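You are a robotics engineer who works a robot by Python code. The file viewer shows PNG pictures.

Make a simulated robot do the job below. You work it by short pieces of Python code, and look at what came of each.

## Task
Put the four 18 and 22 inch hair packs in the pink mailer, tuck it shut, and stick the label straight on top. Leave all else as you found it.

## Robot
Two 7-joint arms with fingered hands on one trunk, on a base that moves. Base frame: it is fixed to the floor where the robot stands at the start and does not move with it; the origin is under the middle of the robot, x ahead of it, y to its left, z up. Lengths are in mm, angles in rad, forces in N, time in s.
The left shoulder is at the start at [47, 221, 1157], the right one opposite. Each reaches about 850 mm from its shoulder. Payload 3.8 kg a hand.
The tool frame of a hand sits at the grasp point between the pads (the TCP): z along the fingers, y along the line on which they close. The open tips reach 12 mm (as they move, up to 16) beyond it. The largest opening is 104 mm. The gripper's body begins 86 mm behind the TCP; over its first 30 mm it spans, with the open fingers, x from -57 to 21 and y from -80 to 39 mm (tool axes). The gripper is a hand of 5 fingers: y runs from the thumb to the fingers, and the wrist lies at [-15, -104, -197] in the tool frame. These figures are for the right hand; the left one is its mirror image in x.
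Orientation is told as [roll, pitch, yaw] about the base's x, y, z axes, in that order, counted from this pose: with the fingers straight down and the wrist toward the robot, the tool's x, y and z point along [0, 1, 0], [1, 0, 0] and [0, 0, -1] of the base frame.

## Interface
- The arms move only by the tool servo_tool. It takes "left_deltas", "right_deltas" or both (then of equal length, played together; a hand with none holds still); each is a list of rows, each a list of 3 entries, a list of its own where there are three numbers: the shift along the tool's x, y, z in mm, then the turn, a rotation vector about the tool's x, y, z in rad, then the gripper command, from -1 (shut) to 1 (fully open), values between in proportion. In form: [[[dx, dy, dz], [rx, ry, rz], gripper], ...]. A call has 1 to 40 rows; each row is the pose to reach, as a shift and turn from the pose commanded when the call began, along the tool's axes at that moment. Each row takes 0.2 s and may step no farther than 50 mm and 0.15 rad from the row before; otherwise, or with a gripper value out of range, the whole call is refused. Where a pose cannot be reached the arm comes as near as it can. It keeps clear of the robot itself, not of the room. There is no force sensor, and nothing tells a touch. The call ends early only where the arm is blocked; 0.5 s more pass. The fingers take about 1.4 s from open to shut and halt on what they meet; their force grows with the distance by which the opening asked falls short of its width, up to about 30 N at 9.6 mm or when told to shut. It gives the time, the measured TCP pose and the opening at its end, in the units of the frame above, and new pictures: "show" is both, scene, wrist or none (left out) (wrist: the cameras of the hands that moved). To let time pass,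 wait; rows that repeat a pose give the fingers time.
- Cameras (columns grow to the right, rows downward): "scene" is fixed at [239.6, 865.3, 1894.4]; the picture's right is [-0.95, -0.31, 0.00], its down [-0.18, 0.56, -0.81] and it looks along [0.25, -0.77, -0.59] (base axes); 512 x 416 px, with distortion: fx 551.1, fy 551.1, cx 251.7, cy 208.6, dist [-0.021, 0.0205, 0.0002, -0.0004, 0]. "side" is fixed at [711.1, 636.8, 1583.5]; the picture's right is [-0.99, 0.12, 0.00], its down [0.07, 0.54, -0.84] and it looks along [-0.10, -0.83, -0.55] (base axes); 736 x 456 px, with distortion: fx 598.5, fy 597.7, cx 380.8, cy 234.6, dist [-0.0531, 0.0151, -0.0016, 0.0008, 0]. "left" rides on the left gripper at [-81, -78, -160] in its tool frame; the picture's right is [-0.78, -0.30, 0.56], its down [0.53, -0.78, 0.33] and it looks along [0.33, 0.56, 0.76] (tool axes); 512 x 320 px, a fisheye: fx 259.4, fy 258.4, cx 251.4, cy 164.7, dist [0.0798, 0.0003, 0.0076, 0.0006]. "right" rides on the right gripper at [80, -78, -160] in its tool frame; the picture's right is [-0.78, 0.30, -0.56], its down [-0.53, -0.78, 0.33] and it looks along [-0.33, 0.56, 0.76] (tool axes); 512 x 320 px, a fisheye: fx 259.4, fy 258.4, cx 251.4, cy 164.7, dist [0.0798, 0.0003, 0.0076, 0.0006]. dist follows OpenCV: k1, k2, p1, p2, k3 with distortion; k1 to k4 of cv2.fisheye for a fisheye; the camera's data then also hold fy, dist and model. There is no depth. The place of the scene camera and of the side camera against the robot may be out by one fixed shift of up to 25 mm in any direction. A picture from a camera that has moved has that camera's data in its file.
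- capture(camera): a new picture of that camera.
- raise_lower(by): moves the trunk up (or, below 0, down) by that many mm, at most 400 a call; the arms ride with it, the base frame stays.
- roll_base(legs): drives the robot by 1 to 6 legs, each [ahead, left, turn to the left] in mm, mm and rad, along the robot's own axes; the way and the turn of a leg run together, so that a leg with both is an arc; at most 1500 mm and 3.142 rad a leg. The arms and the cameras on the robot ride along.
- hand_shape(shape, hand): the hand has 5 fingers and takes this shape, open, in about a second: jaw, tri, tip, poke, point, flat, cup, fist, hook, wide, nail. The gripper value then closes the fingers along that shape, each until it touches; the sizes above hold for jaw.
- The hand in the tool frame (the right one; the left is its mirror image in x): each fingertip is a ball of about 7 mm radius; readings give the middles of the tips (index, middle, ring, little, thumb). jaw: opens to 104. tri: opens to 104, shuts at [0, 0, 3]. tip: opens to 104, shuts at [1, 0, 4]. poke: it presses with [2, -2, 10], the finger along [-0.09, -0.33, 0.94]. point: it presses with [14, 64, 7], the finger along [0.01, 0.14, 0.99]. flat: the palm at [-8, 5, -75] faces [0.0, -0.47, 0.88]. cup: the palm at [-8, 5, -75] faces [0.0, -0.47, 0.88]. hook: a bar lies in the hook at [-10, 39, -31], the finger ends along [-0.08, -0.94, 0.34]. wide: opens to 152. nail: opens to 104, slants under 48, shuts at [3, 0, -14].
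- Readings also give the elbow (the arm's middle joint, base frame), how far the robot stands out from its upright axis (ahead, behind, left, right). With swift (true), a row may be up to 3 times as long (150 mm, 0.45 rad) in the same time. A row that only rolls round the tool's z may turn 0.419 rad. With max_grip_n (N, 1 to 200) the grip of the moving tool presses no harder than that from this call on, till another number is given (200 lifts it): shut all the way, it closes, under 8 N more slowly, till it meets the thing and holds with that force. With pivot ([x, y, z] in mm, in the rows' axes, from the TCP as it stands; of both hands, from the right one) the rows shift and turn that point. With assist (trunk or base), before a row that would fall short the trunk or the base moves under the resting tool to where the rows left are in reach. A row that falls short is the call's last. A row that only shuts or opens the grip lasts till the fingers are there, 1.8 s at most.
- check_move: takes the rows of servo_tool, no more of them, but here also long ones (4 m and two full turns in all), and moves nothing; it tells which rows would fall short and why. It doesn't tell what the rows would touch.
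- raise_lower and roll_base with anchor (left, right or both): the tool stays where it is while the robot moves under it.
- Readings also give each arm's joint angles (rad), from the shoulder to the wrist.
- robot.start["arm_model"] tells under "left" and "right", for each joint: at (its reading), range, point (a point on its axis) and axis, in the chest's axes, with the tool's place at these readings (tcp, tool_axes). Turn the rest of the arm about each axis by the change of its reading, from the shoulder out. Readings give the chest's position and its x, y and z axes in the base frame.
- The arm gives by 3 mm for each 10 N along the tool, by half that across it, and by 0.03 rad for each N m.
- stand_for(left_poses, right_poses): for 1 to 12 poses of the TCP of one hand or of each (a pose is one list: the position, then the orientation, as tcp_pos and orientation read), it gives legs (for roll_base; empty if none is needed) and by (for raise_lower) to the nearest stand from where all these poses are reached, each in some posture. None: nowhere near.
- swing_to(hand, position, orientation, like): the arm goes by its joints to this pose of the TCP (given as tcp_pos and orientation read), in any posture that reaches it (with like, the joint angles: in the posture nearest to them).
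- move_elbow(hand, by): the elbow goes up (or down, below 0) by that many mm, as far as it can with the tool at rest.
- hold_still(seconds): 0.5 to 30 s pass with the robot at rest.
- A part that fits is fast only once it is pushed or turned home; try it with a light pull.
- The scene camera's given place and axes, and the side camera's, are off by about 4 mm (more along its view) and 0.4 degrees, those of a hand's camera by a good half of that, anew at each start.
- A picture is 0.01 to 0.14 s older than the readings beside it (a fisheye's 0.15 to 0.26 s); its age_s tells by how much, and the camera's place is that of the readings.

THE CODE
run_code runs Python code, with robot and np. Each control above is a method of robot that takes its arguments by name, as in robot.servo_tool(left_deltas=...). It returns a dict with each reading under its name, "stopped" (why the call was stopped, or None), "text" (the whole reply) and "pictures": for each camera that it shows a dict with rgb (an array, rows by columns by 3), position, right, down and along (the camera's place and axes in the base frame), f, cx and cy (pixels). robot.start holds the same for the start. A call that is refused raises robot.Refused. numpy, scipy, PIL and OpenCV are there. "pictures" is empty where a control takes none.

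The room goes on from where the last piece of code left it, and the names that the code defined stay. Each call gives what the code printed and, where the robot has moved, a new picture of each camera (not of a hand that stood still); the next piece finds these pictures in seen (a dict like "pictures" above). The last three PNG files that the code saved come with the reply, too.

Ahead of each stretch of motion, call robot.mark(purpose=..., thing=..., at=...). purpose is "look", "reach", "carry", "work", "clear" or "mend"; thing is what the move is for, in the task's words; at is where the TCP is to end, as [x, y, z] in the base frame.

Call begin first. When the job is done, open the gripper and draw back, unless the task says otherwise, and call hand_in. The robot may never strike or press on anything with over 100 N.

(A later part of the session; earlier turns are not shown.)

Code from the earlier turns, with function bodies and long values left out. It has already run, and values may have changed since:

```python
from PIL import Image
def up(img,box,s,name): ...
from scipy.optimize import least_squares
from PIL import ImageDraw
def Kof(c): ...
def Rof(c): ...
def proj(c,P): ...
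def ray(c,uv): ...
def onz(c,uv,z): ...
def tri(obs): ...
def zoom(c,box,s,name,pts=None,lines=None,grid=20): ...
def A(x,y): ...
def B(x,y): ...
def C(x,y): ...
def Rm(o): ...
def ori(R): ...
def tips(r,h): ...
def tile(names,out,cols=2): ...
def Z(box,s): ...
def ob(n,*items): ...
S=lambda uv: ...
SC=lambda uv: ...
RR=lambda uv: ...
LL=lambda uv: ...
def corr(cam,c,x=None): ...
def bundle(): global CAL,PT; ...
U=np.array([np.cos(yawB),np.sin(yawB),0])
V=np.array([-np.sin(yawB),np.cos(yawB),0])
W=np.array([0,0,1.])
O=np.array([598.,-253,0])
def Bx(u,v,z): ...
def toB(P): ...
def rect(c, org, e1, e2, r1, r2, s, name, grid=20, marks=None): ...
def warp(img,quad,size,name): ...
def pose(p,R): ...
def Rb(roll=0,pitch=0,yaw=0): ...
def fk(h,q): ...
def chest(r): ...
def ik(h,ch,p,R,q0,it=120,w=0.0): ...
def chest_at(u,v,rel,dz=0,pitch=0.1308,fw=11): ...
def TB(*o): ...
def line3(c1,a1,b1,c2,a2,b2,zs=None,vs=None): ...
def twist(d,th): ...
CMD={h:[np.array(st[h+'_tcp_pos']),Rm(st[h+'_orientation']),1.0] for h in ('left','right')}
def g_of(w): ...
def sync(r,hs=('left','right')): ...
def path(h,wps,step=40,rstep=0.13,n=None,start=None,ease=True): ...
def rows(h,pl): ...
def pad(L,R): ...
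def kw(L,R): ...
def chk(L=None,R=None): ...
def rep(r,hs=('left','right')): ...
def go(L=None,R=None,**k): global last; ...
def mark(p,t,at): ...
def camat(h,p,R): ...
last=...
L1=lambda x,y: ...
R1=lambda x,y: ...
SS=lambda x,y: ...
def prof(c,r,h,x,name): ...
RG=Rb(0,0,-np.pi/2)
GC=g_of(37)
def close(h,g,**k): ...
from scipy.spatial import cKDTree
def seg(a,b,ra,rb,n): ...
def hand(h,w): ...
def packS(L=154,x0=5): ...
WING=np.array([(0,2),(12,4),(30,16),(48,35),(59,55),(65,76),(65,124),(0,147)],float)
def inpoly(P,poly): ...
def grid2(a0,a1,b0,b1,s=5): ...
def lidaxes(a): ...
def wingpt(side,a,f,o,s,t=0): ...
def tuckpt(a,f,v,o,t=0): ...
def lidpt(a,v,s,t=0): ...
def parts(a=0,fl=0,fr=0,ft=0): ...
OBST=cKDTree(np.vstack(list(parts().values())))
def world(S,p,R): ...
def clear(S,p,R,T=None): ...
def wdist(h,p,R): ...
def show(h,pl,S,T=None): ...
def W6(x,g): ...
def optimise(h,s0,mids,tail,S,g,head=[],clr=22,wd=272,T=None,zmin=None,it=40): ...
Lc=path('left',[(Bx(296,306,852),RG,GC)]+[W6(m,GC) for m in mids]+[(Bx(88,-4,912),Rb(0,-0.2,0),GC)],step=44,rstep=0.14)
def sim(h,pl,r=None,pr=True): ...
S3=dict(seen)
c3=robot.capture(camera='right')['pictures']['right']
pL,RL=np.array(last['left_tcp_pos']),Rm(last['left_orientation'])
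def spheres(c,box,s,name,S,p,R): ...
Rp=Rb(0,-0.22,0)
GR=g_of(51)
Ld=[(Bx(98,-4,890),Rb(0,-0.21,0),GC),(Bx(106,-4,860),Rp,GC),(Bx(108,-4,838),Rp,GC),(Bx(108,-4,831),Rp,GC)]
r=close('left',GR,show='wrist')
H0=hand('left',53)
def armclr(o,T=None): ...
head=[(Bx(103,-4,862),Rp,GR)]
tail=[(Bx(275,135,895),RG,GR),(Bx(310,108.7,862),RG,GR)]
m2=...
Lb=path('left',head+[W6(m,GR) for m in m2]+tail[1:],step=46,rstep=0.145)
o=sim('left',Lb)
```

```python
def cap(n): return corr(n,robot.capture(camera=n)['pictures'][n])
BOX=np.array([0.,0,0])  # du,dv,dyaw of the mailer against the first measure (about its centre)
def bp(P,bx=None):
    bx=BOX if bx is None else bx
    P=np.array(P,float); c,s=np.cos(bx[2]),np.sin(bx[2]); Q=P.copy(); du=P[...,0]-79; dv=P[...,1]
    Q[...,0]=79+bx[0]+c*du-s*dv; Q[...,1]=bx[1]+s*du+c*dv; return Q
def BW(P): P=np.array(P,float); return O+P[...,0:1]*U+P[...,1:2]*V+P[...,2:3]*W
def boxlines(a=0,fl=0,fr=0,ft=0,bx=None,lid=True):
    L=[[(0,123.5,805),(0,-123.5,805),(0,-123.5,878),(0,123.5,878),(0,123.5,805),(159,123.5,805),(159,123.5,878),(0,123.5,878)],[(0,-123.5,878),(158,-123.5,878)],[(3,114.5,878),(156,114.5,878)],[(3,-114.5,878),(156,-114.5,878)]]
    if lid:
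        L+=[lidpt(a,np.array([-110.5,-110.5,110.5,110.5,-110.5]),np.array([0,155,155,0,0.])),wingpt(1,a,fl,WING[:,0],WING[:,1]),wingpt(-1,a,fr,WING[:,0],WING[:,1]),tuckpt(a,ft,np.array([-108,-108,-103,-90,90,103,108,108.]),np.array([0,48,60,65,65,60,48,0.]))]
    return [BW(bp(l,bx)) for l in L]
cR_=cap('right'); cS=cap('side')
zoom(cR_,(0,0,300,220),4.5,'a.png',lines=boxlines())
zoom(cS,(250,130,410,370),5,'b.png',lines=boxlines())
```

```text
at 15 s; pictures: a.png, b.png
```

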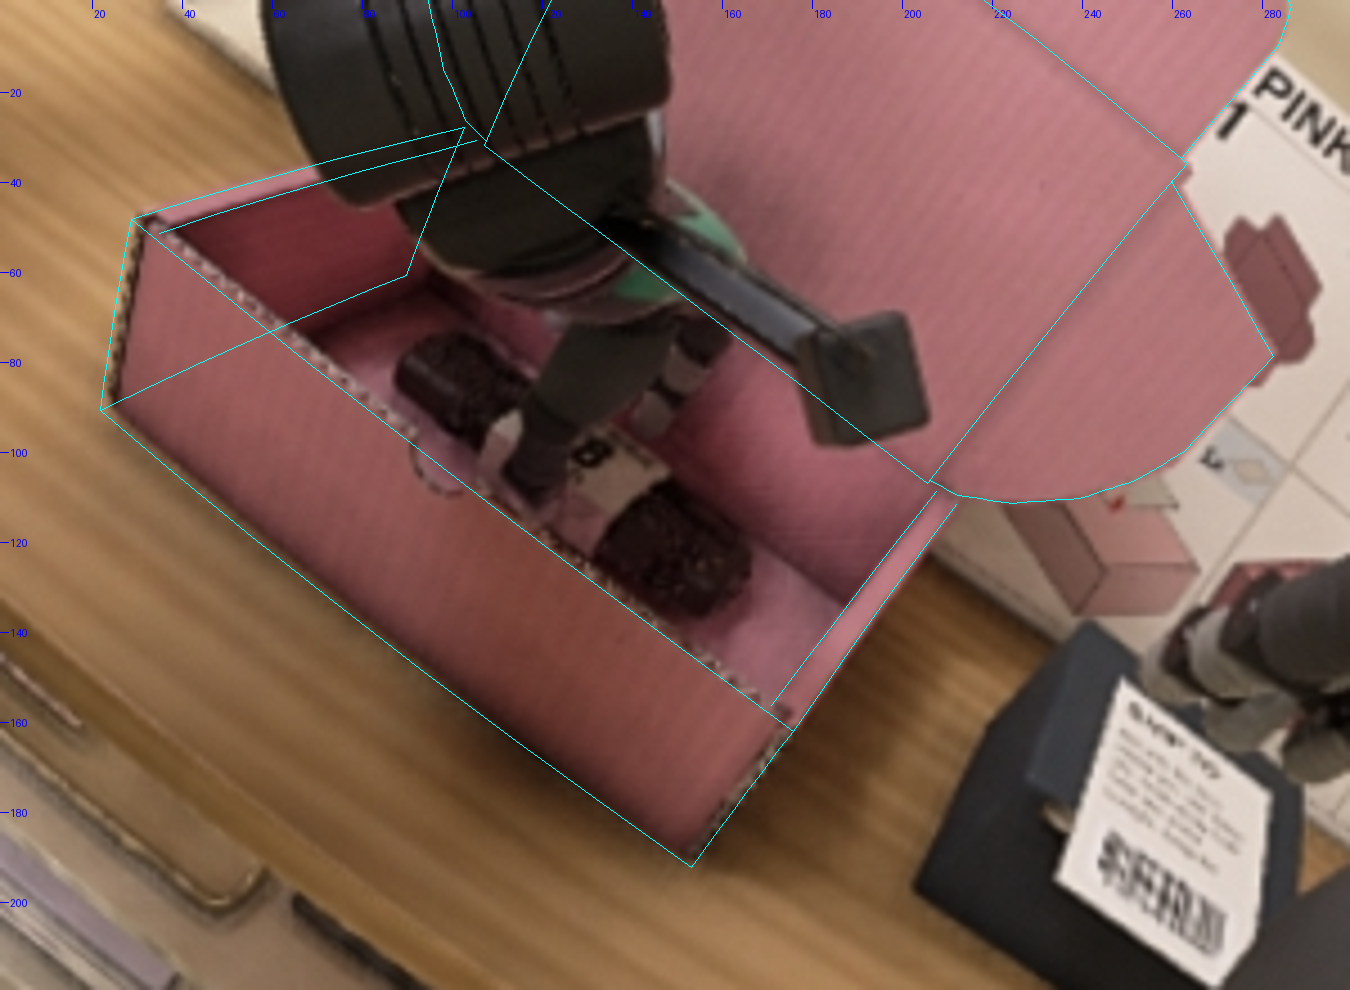

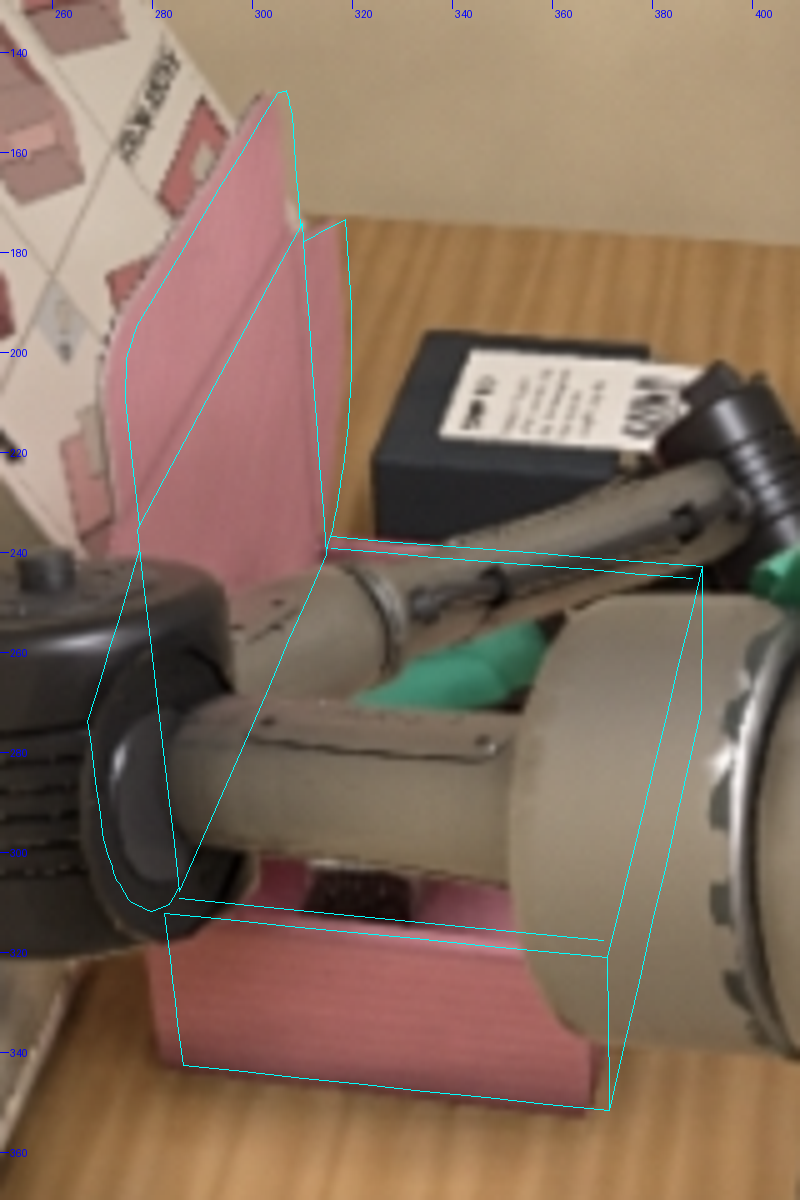

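```python
def fitbox(obs,free=(0,1,2),x0=None):
    # obs: (cam,uv,func(x)->B point); x=[du,dv,dyaw,a,fl,fr,ft]
    x=np.array(x0 if x0 is not None else np.r_[BOX,ANG],float); free=list(free); scl=np.array([1,1,.01,.01,.01,.01,.01])
    def f(y):
        x[free]=y*scl[free]; return np.concatenate([proj(c,BW(bp(fn(x) if callable(fn) else fn,x[:3])))[0]-uv for c,uv,fn in obs])
    s=least_squares(f,x[free]/scl[free]); f(s.x); print('fit',np.round(x[:2],1),'deg',np.round(np.degrees(x[2:]),1),'res',np.round(s.fun,1)); return x
ANG=np.zeros(4)
z1=Z((0,0),4.5); z2=Z((250,130),5)
x=fitbox([(cR_,z1(143,215),(0,123.5,878)),(cR_,z1(110,402),(0,123.5,805)),(cR_,z1(797,715),(0,-123.5,878)),(cR_,z1(699,857),(0,-123.5,805)),(cS,z2(587,1114),(0,123.5,805)),(cS,z2(160,1064),(159,123.5,805))])
BOX=x[:3].copy()
def setobst(skip=()):
    global OBST
    OBST=cKDTree(bp(np.vstack([v for k,v in parts(*ANG).items() if k not in skip])))
setobst()
_hand=hand
def hand(h,w):
    S=_hand(h,w); k=(w-45)/59
    for i,dy in ((8+3,4),(8+4,6),(8+5,4),(16+3,3),(16+4,5),(16+5,3)): S[i,1]+=dy*(1-max(k,0))
    return S
H0=hand('left',52); HP=np.vstack([hand('left',42),packS()])
pc=Bx(309.5,108.8,822.5)
head=[(Bx(102,-4,862),Rp,GR)]
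m2[:,0]+=np.array([0,0,2,6,6]); m2[3:,1]+=5
Lb=path('left',head+[W6(m,GR) for m in m2]+[(Bx(309.5,108.8,858),RG,GR)],step=46,rstep=0.145)+[(Bx(309.5,108.8,838),RG,GR),(pc,RG,GR)]
show('left',Lb,H0); chk(Lb)
```

```text
fit [6.2 1.1] deg [-0.2  0.   0.   0.   0. ] res [ 0.6 -0.8  0.7 -0.3  0.1  0.4 -0.7 -0.9  0.8 -0.5  1.   0.2]
[103.9  -4.  855.5] [-0.0, -0.22, -0.0] clr 6 [ 11.   52.7 -41. ] wd 410
[ 86.    7.2 883.2] [0.02, -0.2, -0.11] clr 22 [ 11.   52.7 -41. ] wd 377
[ 74.3  23.1 893.3] [0.03, -0.16, -0.25] clr 26 [ -1.  -37.2  -9.5] wd 345
[ 69.5  41.1 900.2] [0.04, -0.1, -0.37] clr 27 [ -0. -33.   3.] wd 319
[ 66.   59.7 905.8] [0.03, -0.02, -0.49] clr 30 [ -0. -33.   3.] wd 300
[ 63.4  78.8 910.2] [0.01, 0.07, -0.6] clr 29 [ 43.   40.6 -55. ] wd 289
[ 61.4  98.9 913.6] [-0.02, 0.16, -0.71] clr 26 [ 43.   40.6 -55. ] wd 284
[ 60.2 120.6 915.7] [-0.04, 0.22, -0.84] clr 21 [11. 33.  4.] wd 282
[ 60.  143.5 916.1] [-0.05, 0.26, -0.98] clr 18 [11. 33.  4.] wd 278
[ 61.7 165.4 913.4] [-0.05, 0.28, -1.12] clr 18 [-6. 33.  4.] wd 274
[ 65.1 187.1 908.5] [-0.04, 0.29, -1.26] clr 24 [ 41.  20. -88.] wd 273
[ 70.8 209.2 902. ] [-0.03, 0.3, -1.39] clr 24 [ 41.  20. -88.] wd 273
[ 81.7 232.7 893.7] [-0.01, 0.28, -1.52] clr 22 [ 41.  20. -88.] wd 276
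[101.2 245.1 888.5] [0.03, 0.17, -1.57] clr 21 [ 43.   40.6 -55. ] wd 278
[126.9 253.1 884.1] [0.08, 0.06, -1.6] clr 21 [ 28.   50.4 -44. ] wd 295
[169.9 246.7 880.1] [0.05, 0.0, -1.59] clr 18 [ 11.   52.7 -41. ] wd 342
[208.4 223.4 878.1] [0.01, -0.01, -1.58] clr 28 [ -6.  20. -88.] wd 389
[243.7 195.4 874.9] [-0.01, -0.01, -1.57] clr 56 [ -6.  20. -88.] wd 431
[274.5 162.9 869.1] [-0.01, -0.01, -1.57] clr 60 [ -84.  -84. -170.] wd 469
[299.9 126.3 861.7] [-0.0, -0.01, -1.57] clr 44 [ -84.  -84. -170.] wd 503
[309.5 108.8 858. ] [0.0, 0.0, -1.57] clr 43 [ -84.  -84. -170.] wd 518
[309.5 108.8 838. ] [0.0, 0.0, -1.57] clr 39 [ -84.  -84. -170.] wd 523
[309.5 108.8 822.5] [0.0, 0.0, -1.57] clr 38 [ -84.  -84. -170.] wd 526
every row is in reach
left fingertips at the last pose, as now bent (base frame): [[911.0, -259.0, 818.0], [927.0, -266.0, 818.0], [943.0, -269.0, 822.0], [959.0, -271.0, 835.0], [933.0, -197.0, 819.0]]
at 15 s; pictures: scene, side
```

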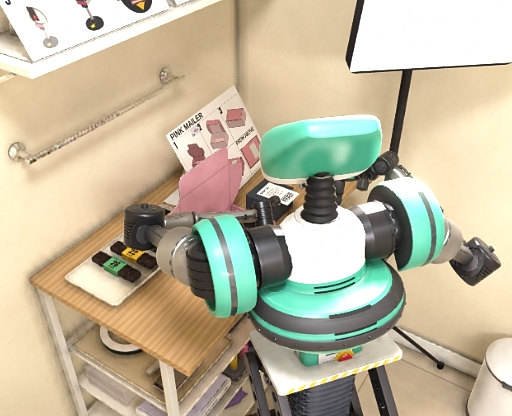

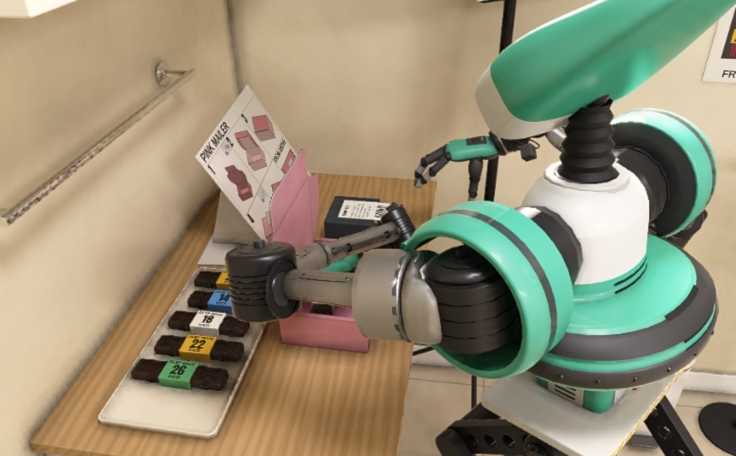

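```python
mark('reach','second 18 inch hair pack',pc)
r=go(Lb[:-2],show='wrist'); S4=corr('left',r['pictures']['left'])
rect(S4,Bx(0,0,828),U,V,(210,400),(-60,220),4,'a.png',grid=10)
print(toB(tips(r,'left')))
cR_=cap('right'); cS=cap('side')
rect(cS,Bx(0,0,829),U,V,(-10,180),(-130,130),4,'b.png',grid=10)
zoom(cR_,(0,0,300,220),4.5,'c.png',lines=boxlines())
```

```text
t 19.9 stopped None
left B [310.3 108.6 856.4] rpy [-0.002, -0.001, -1.576] err [ 0.8 -0.2 -1.6] open 50.4 q [1.61, 1.03, -1.72, 1.37, 2.04, -0.82, -0.82] elb [ 125.   463.5 1131.8]
[[304.9  76.6 852.8]
 [321.1  75.6 852.6]
 [336.9  75.5 856.3]
 [352.9  74.  869.2]
 [311.3 141.1 853.2]]
at 20 s; pictures: scene, left, side, a.png, b.png, c.png
```

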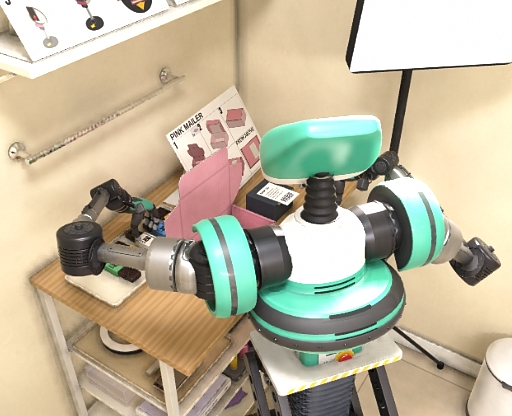

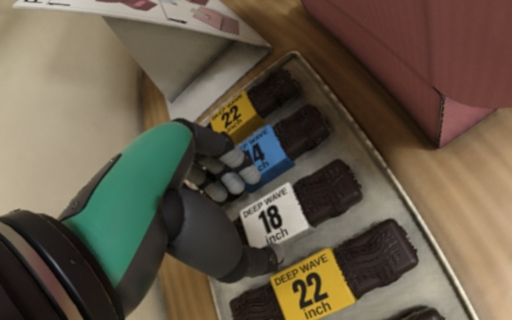

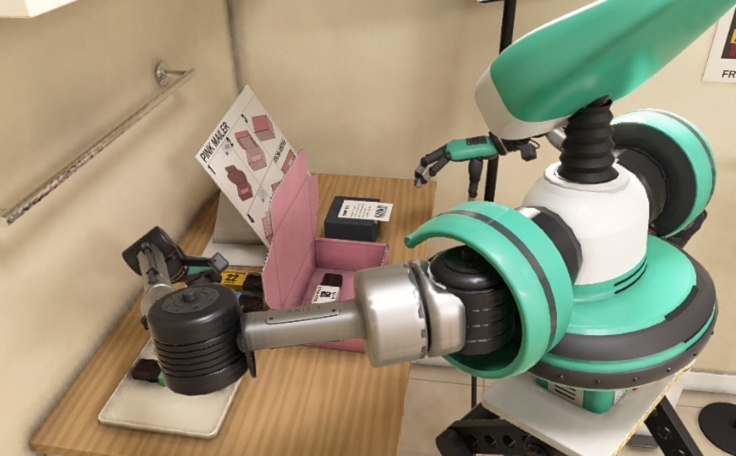

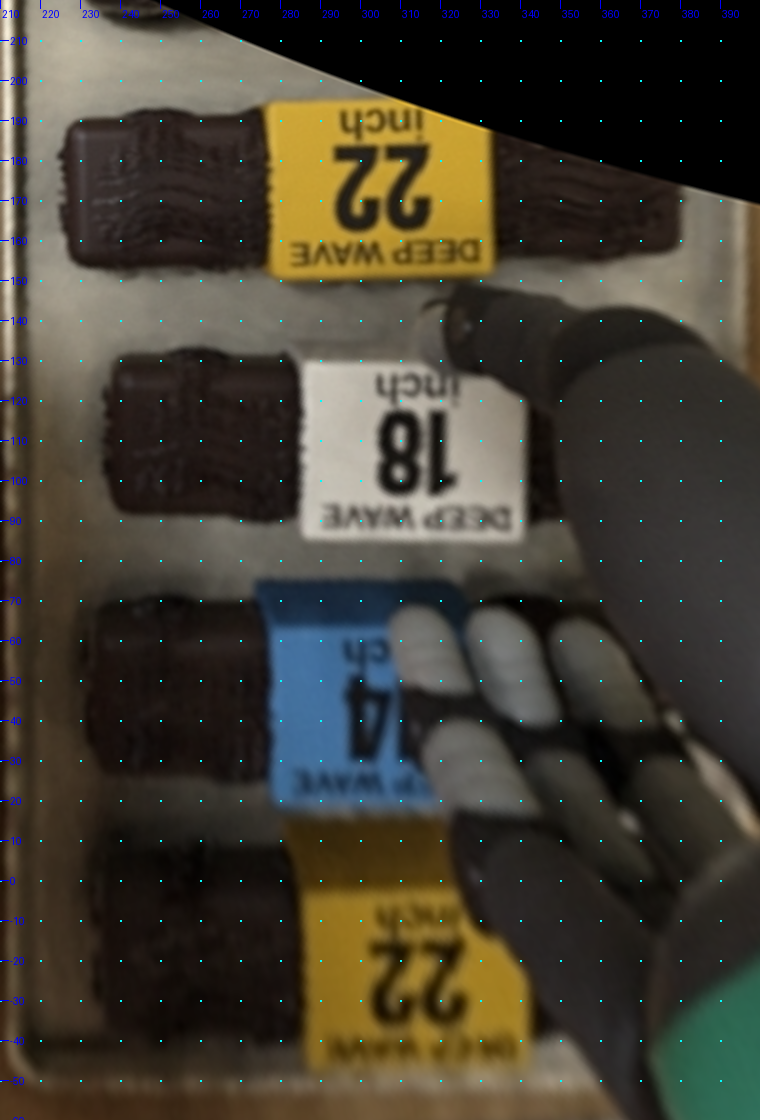

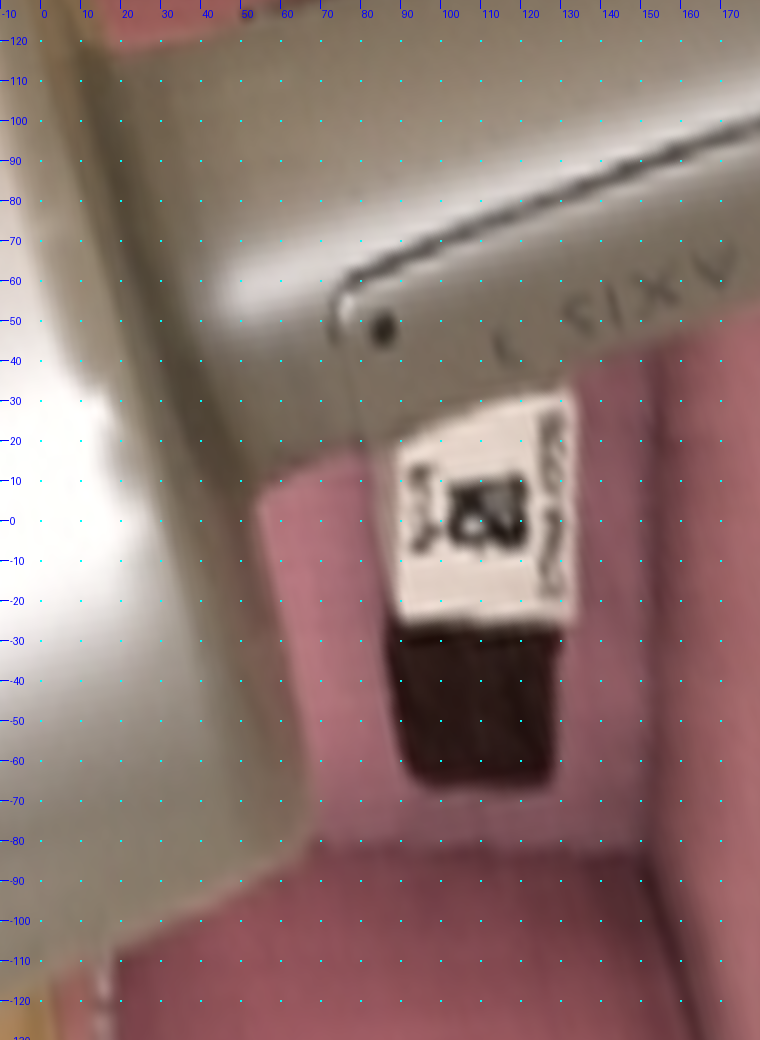

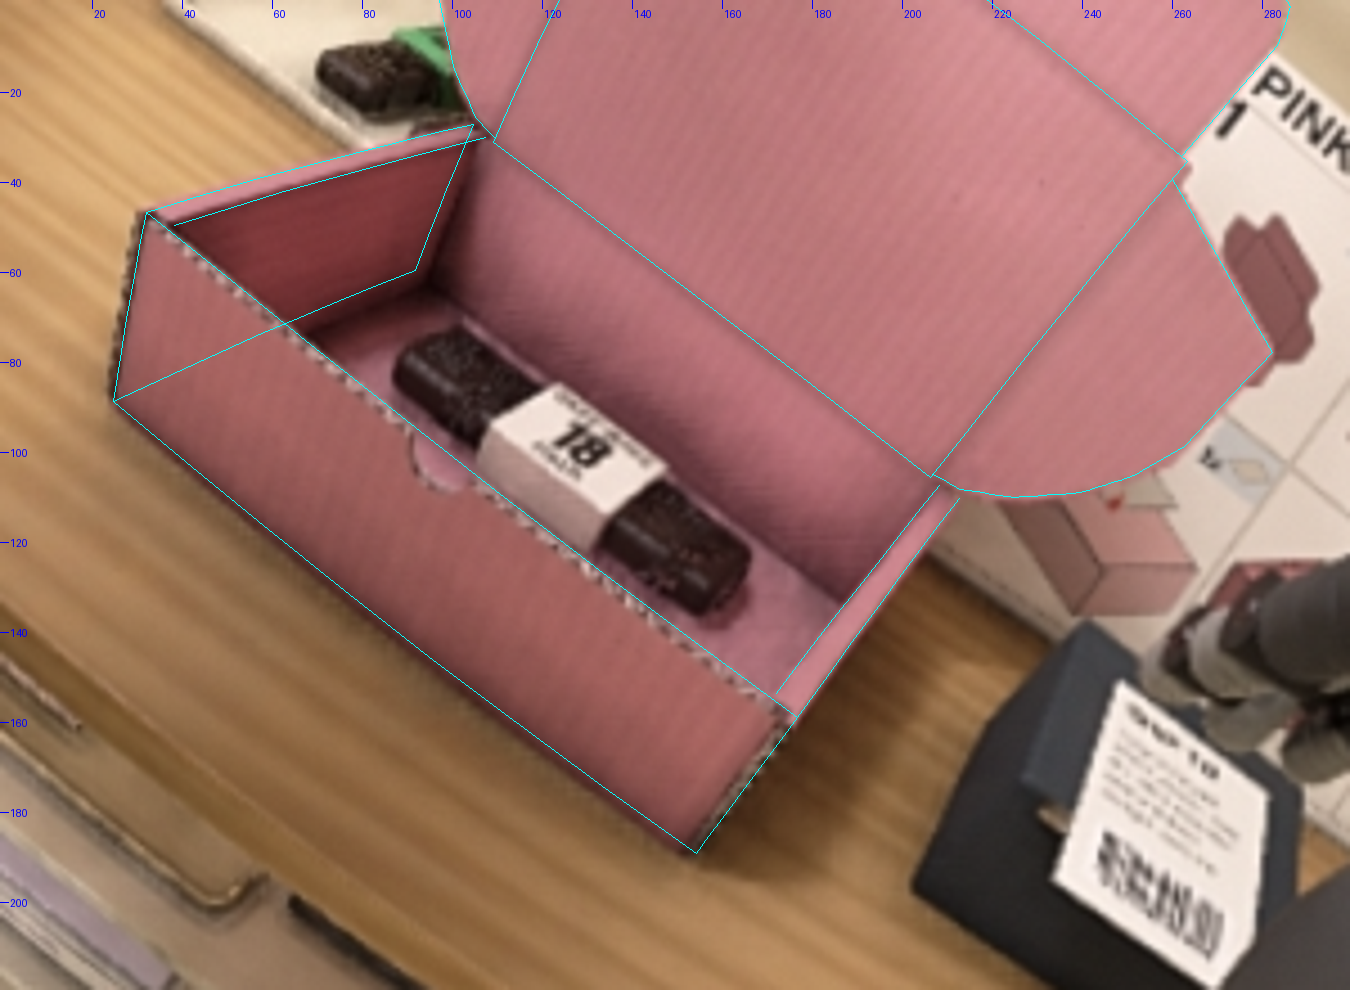

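```python
pc=Bx(308.5,108.5,823)
r=go([(Bx(308.8,108.5,838),RG,GR),(pc,RG,GR)])
r=close('left',GC); print(r['left_fingertips'])
head=[(Bx(306,112,850),RG,GC)]
pp=Bx(62,-4,841); Rf=Rb(0,0,0)
tail=[(Bx(62,-4,898),Rf,GC)]
m3=optimise('left',CMD['left'],[(270,200,878,0,0,-1.57),(166,281,897,.13,.08,-1.68),(80,234,906,0,.35,-1.5),(62,125,920,0,.21,-.9)],tail,HP,GC,head=head,clr=19,it=25)
Lc=path('left',head+[W6(m,GC) for m in m3]+tail,step=46,rstep=0.145); show('left',Lc,HP); o=sim('left',Lc,pr=False); print(armclr(o)); chk(Lc)
```

```text
t 20.7 stopped None
left B [309.5 109.5 827.2] rpy [0.007, -0.011, -1.571] err [1.  1.  4.2] open 50.2 q [1.53, 1.01, -1.71, 1.33, 2.05, -0.77, -0.87] elb [ 124.8  460.6 1120.6]
t 21.8 stopped None
left B [309.5 106.9 826.1] rpy [0.005, -0.014, -1.575] err [ 1.  -1.6  3.1] open 41.7 q [1.52, 1.01, -1.7, 1.34, 2.06, -0.76, -0.87] elb [ 124.8  460.6 1120.6]
[[-6.4, 28.0, 3.1], [10.8, 28.3, 2.4], [26.9, 27.9, 0.8], [42.8, 24.8, -12.8], [-0.8, -27.1, 2.4]]
[[248.08, 176.89, 882.68, -0.04, -0.11, -1.5], [138.73, 249.28, 890.69, 0.01, 0.06, -1.39], [71.9, 223.21, 902.19, -0.04, 0.35, -1.29], [63.79, 135.43, 921.13, 0.02, 0.28, -0.79]]
[306.7 111.1 846.7] [0.0, 0.0, -1.57] clr 38 [ -84.  -84. -170.] wd 517
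[285.1 137.7 870.9] [-0.02, -0.05, -1.55] clr 46 [-62.  12.   7.] wd 483
[256.5 169.  881.1] [-0.04, -0.11, -1.51] clr 25 [-62.  12.   7.] wd 445
[224.3 198.  885.3] [-0.03, -0.1, -1.48] clr 25 [-62.  12.   7.] wd 403
[190.7 225.7 887.3] [-0.01, -0.05, -1.45] clr 20 [ -6.   30.6 -64. ] wd 359
[152.9 246.8 889.4] [0.01, 0.03, -1.41] clr 18 [ 11.  50. -41.] wd 314
[114.7 246.  893.5] [-0.01, 0.14, -1.37] clr 19 [ 28.   48.1 -44. ] wd 281
[ 87.6 236.3 897.6] [-0.03, 0.27, -1.33] clr 18 [ 41.  20. -88.] wd 273
[ 69.8 214.4 905.1] [-0.04, 0.34, -1.24] clr 19 [ 41.  20. -88.] wd 272
[ 66.6 189.3 912.4] [-0.02, 0.33, -1.1] clr 19 [ 41.  20. -88.] wd 272
[ 64.9 165.4 917.8] [-0.01, 0.31, -0.96] clr 18 [-62.  12.   7.] wd 275
[ 64.  141.7 920.9] [0.01, 0.29, -0.83] clr 21 [ 43.   39.7 -55. ] wd 282
[ 63.4 117.8 920.9] [0.03, 0.26, -0.69] clr 22 [ 5. 12.  7.] wd 292
[ 62.9  94.3 919.9] [0.03, 0.22, -0.56] clr 22 [38.5 12.   7. ] wd 304
[ 62.6  71.3 917.8] [0.04, 0.17, -0.43] clr 21 [55.2 12.   7. ] wd 319
[ 62.3  48.8 914.3] [0.03, 0.13, -0.3] clr 19 [72. 12.  7.] wd 337
[ 62.1  26.8 909.1] [0.02, 0.08, -0.18] clr 20 [ 72. -12.   7.] wd 358
[ 62.    5.4 901.9] [0.01, 0.02, -0.06] clr 26 [ -0. -28.   3.] wd 381
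[ 62.  -4. 898.] [-0.0, 0.0, 0.0] clr 23 [ -0. -28.   3.] wd 393
[128.7 137.8 141.9 145.8 153.4 161.6 154.7 141.9 136.3 127.  120.6 117.2 117.5 120.  118.4 113.5 106.4  98.7  95.3]
every row is in reach
left fingertips at the last pose, as now bent (base frame): [[682.0, -286.0, 893.0], [687.0, -270.0, 895.0], [691.0, -255.0, 898.0], [692.0, -238.0, 911.0], [630.0, -267.0, 894.0]]
at 22 s; pictures: scene, left, side
```

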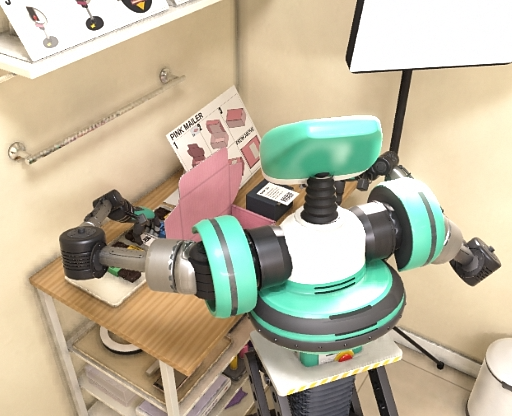

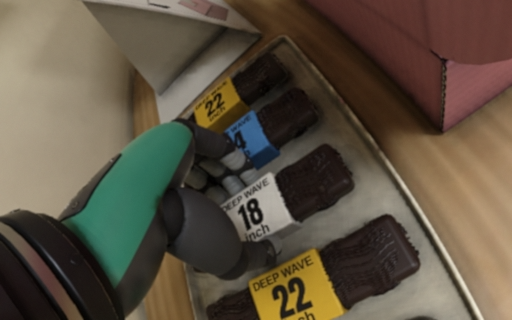

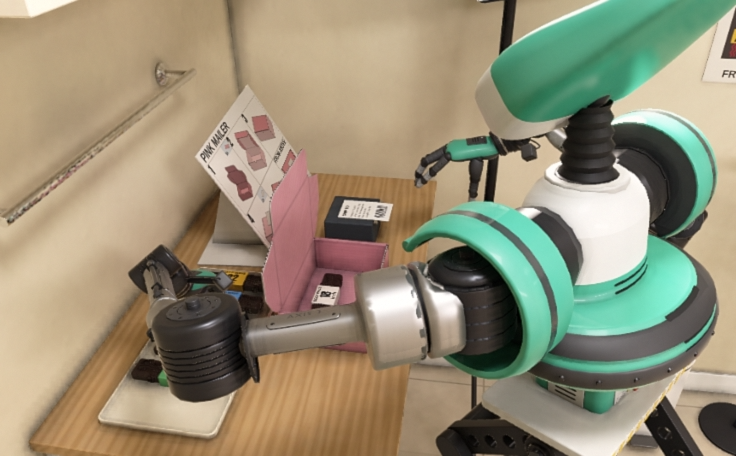

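```python
mark('carry','second 18 inch hair pack',pp)
Lc2=Lc[:-1]+[(Bx(62,-4,888),Rf,GC),(Bx(62,-4,862),Rf,GC),(Bx(62,-4,846),Rf,GC),(Bx(62,-4,841.5),Rf,GC)]
r=go(Lc2,show='wrist')
zoom(corr('left',r['pictures']['left']),(170,60,510,320),3.6,'b.png')
zoom(cap('right'),(0,0,300,220),4.5,'c.png',lines=boxlines())
```

```text
t 26.5 stopped None
left B [ 61.3  -3.4 840.4] rpy [0.003, -0.001, -0.003] err [-0.7  0.6 -1.1] open 40.0 q [1.52, 0.43, -1.74, 1.92, 0.8, -1.78, 2.17] elb [ 117.7  290.9 1101. ]
at 27 s; pictures: scene, left, side, b.png, c.png
```

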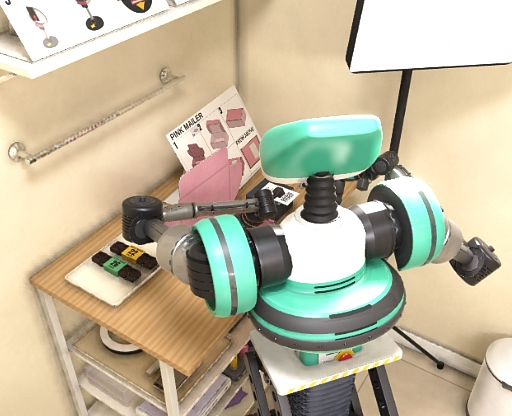

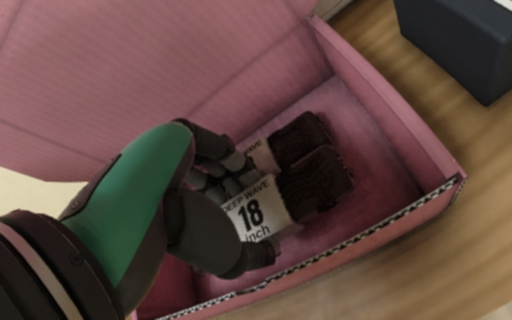

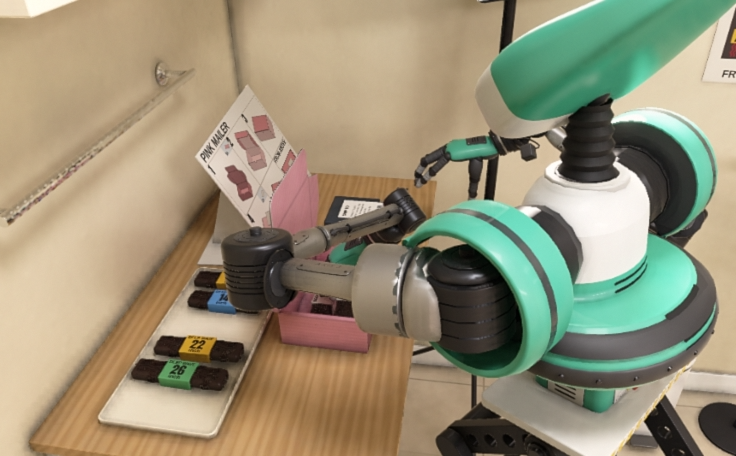

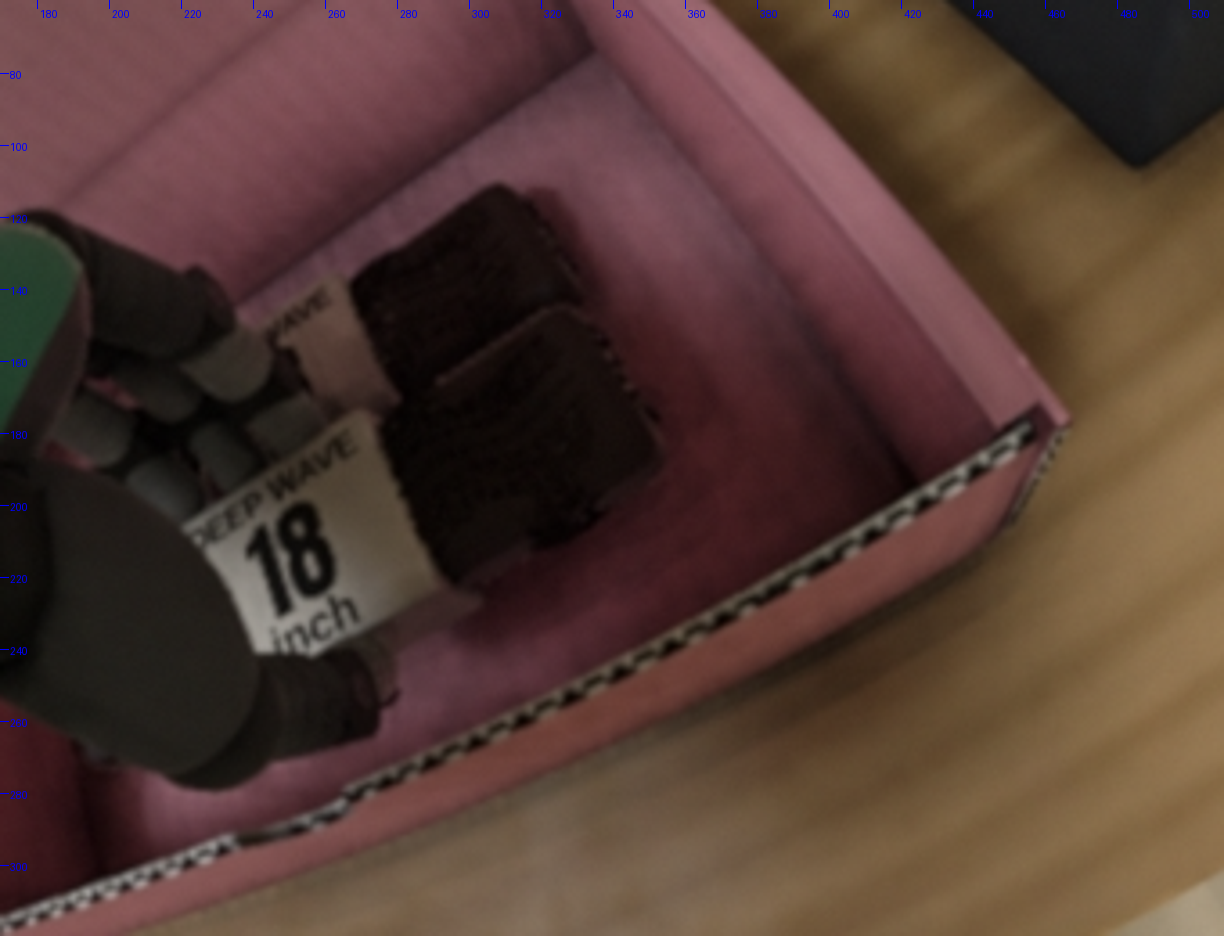

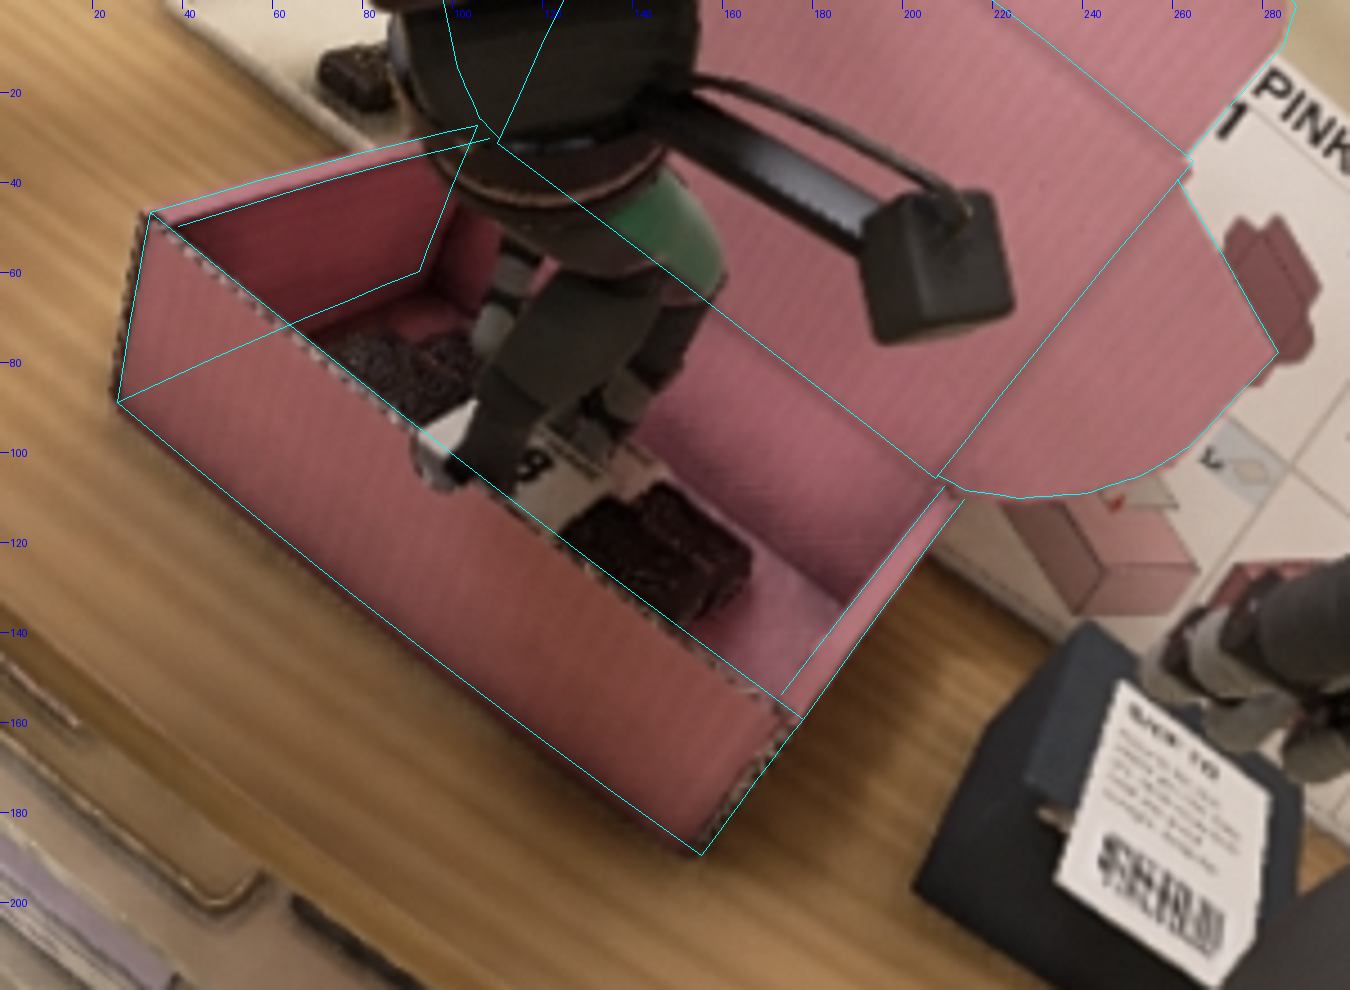

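```python
mark('clear','second 18 inch hair pack',pp)
r=close('left',GR)
RGb=Rb(0,0,-np.pi/2+0.015); pb=Bx(300,173,823.5)
ret=[(Bx(64,-4,872),Rf,GR),W6((64,40,903,0.02,0.03,-0.3),GR),W6((60,138,916,-.04,.25,-.95),GR),W6((81,232,895,-.02,.28,-1.51),GR),W6((141,256,882,.08,.02,-1.6),GR),W6((245,215,872,0,0,-1.57),GR)]
Lb=path('left',ret+[(Bx(300,173,858),RGb,GR)],step=46,rstep=0.145)
mn=min(clear(H0,p,R).min() for p,R,g in Lb[1:]); print('clr',mn,'wd',min(wdist('left',p,R) for p,R,g in Lb))
t=robot.check_move(**kw(Lb,None))['text']; print(t)
if mn>12 and 'every row' in t:
    mark('reach','first 22 inch hair pack',pb)
    r=go(Lb,show='wrist'); S4=corr('left',r['pictures']['left'])
    rect(S4,Bx(0,0,828),U,V,(210,400),(-60,260),3.5,'a.png',grid=10)
    print(toB(tips(r,'left')))
    cR_=cap('right'); cS=cap('side')
    rect(cS,Bx(0,0,829),U,V,(-10,180),(-130,130),4,'b.png',grid=10)
    zoom(cR_,(0,0,300,220),4.5,'c.png',lines=boxlines())
```

```text
t 27.7 stopped None
left B [ 61.2  -3.6 840.2] rpy [0.003, -0.001, -0.005] err [-0.8  0.4 -1.3] open 49.3 q [1.52, 0.43, -1.74, 1.92, 0.8, -1.78, 2.17] elb [ 121.6  291.6 1101.2]
clr 17.37558849982217 wd 269.9660046789901
every row is in reach
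left fingertips at the last pose, as now bent (base frame): [[919.0, -195.0, 854.0], [936.0, -200.0, 854.0], [952.0, -205.0, 858.0], [966.0, -210.0, 870.0], [941.0, -134.0, 855.0]]
t 32.0 stopped None
left B [300.2 174.4 858.3] rpy [-0.002, 0.006, -1.559] err [0.2 1.4 0.3] open 49.7 q [1.61, 1.23, -1.74, 1.52, 2.04, -0.83, -0.86] elb [ 107.1  518.8 1139.5]
[[294.  141.5 854.3]
 [311.7 142.5 854.2]
 [328.3 141.9 858.5]
 [344.2 139.5 870.6]
 [299.1 208.3 855.5]]
at 32 s; pictures: scene, left, side, a.png, b.png, c.png
```

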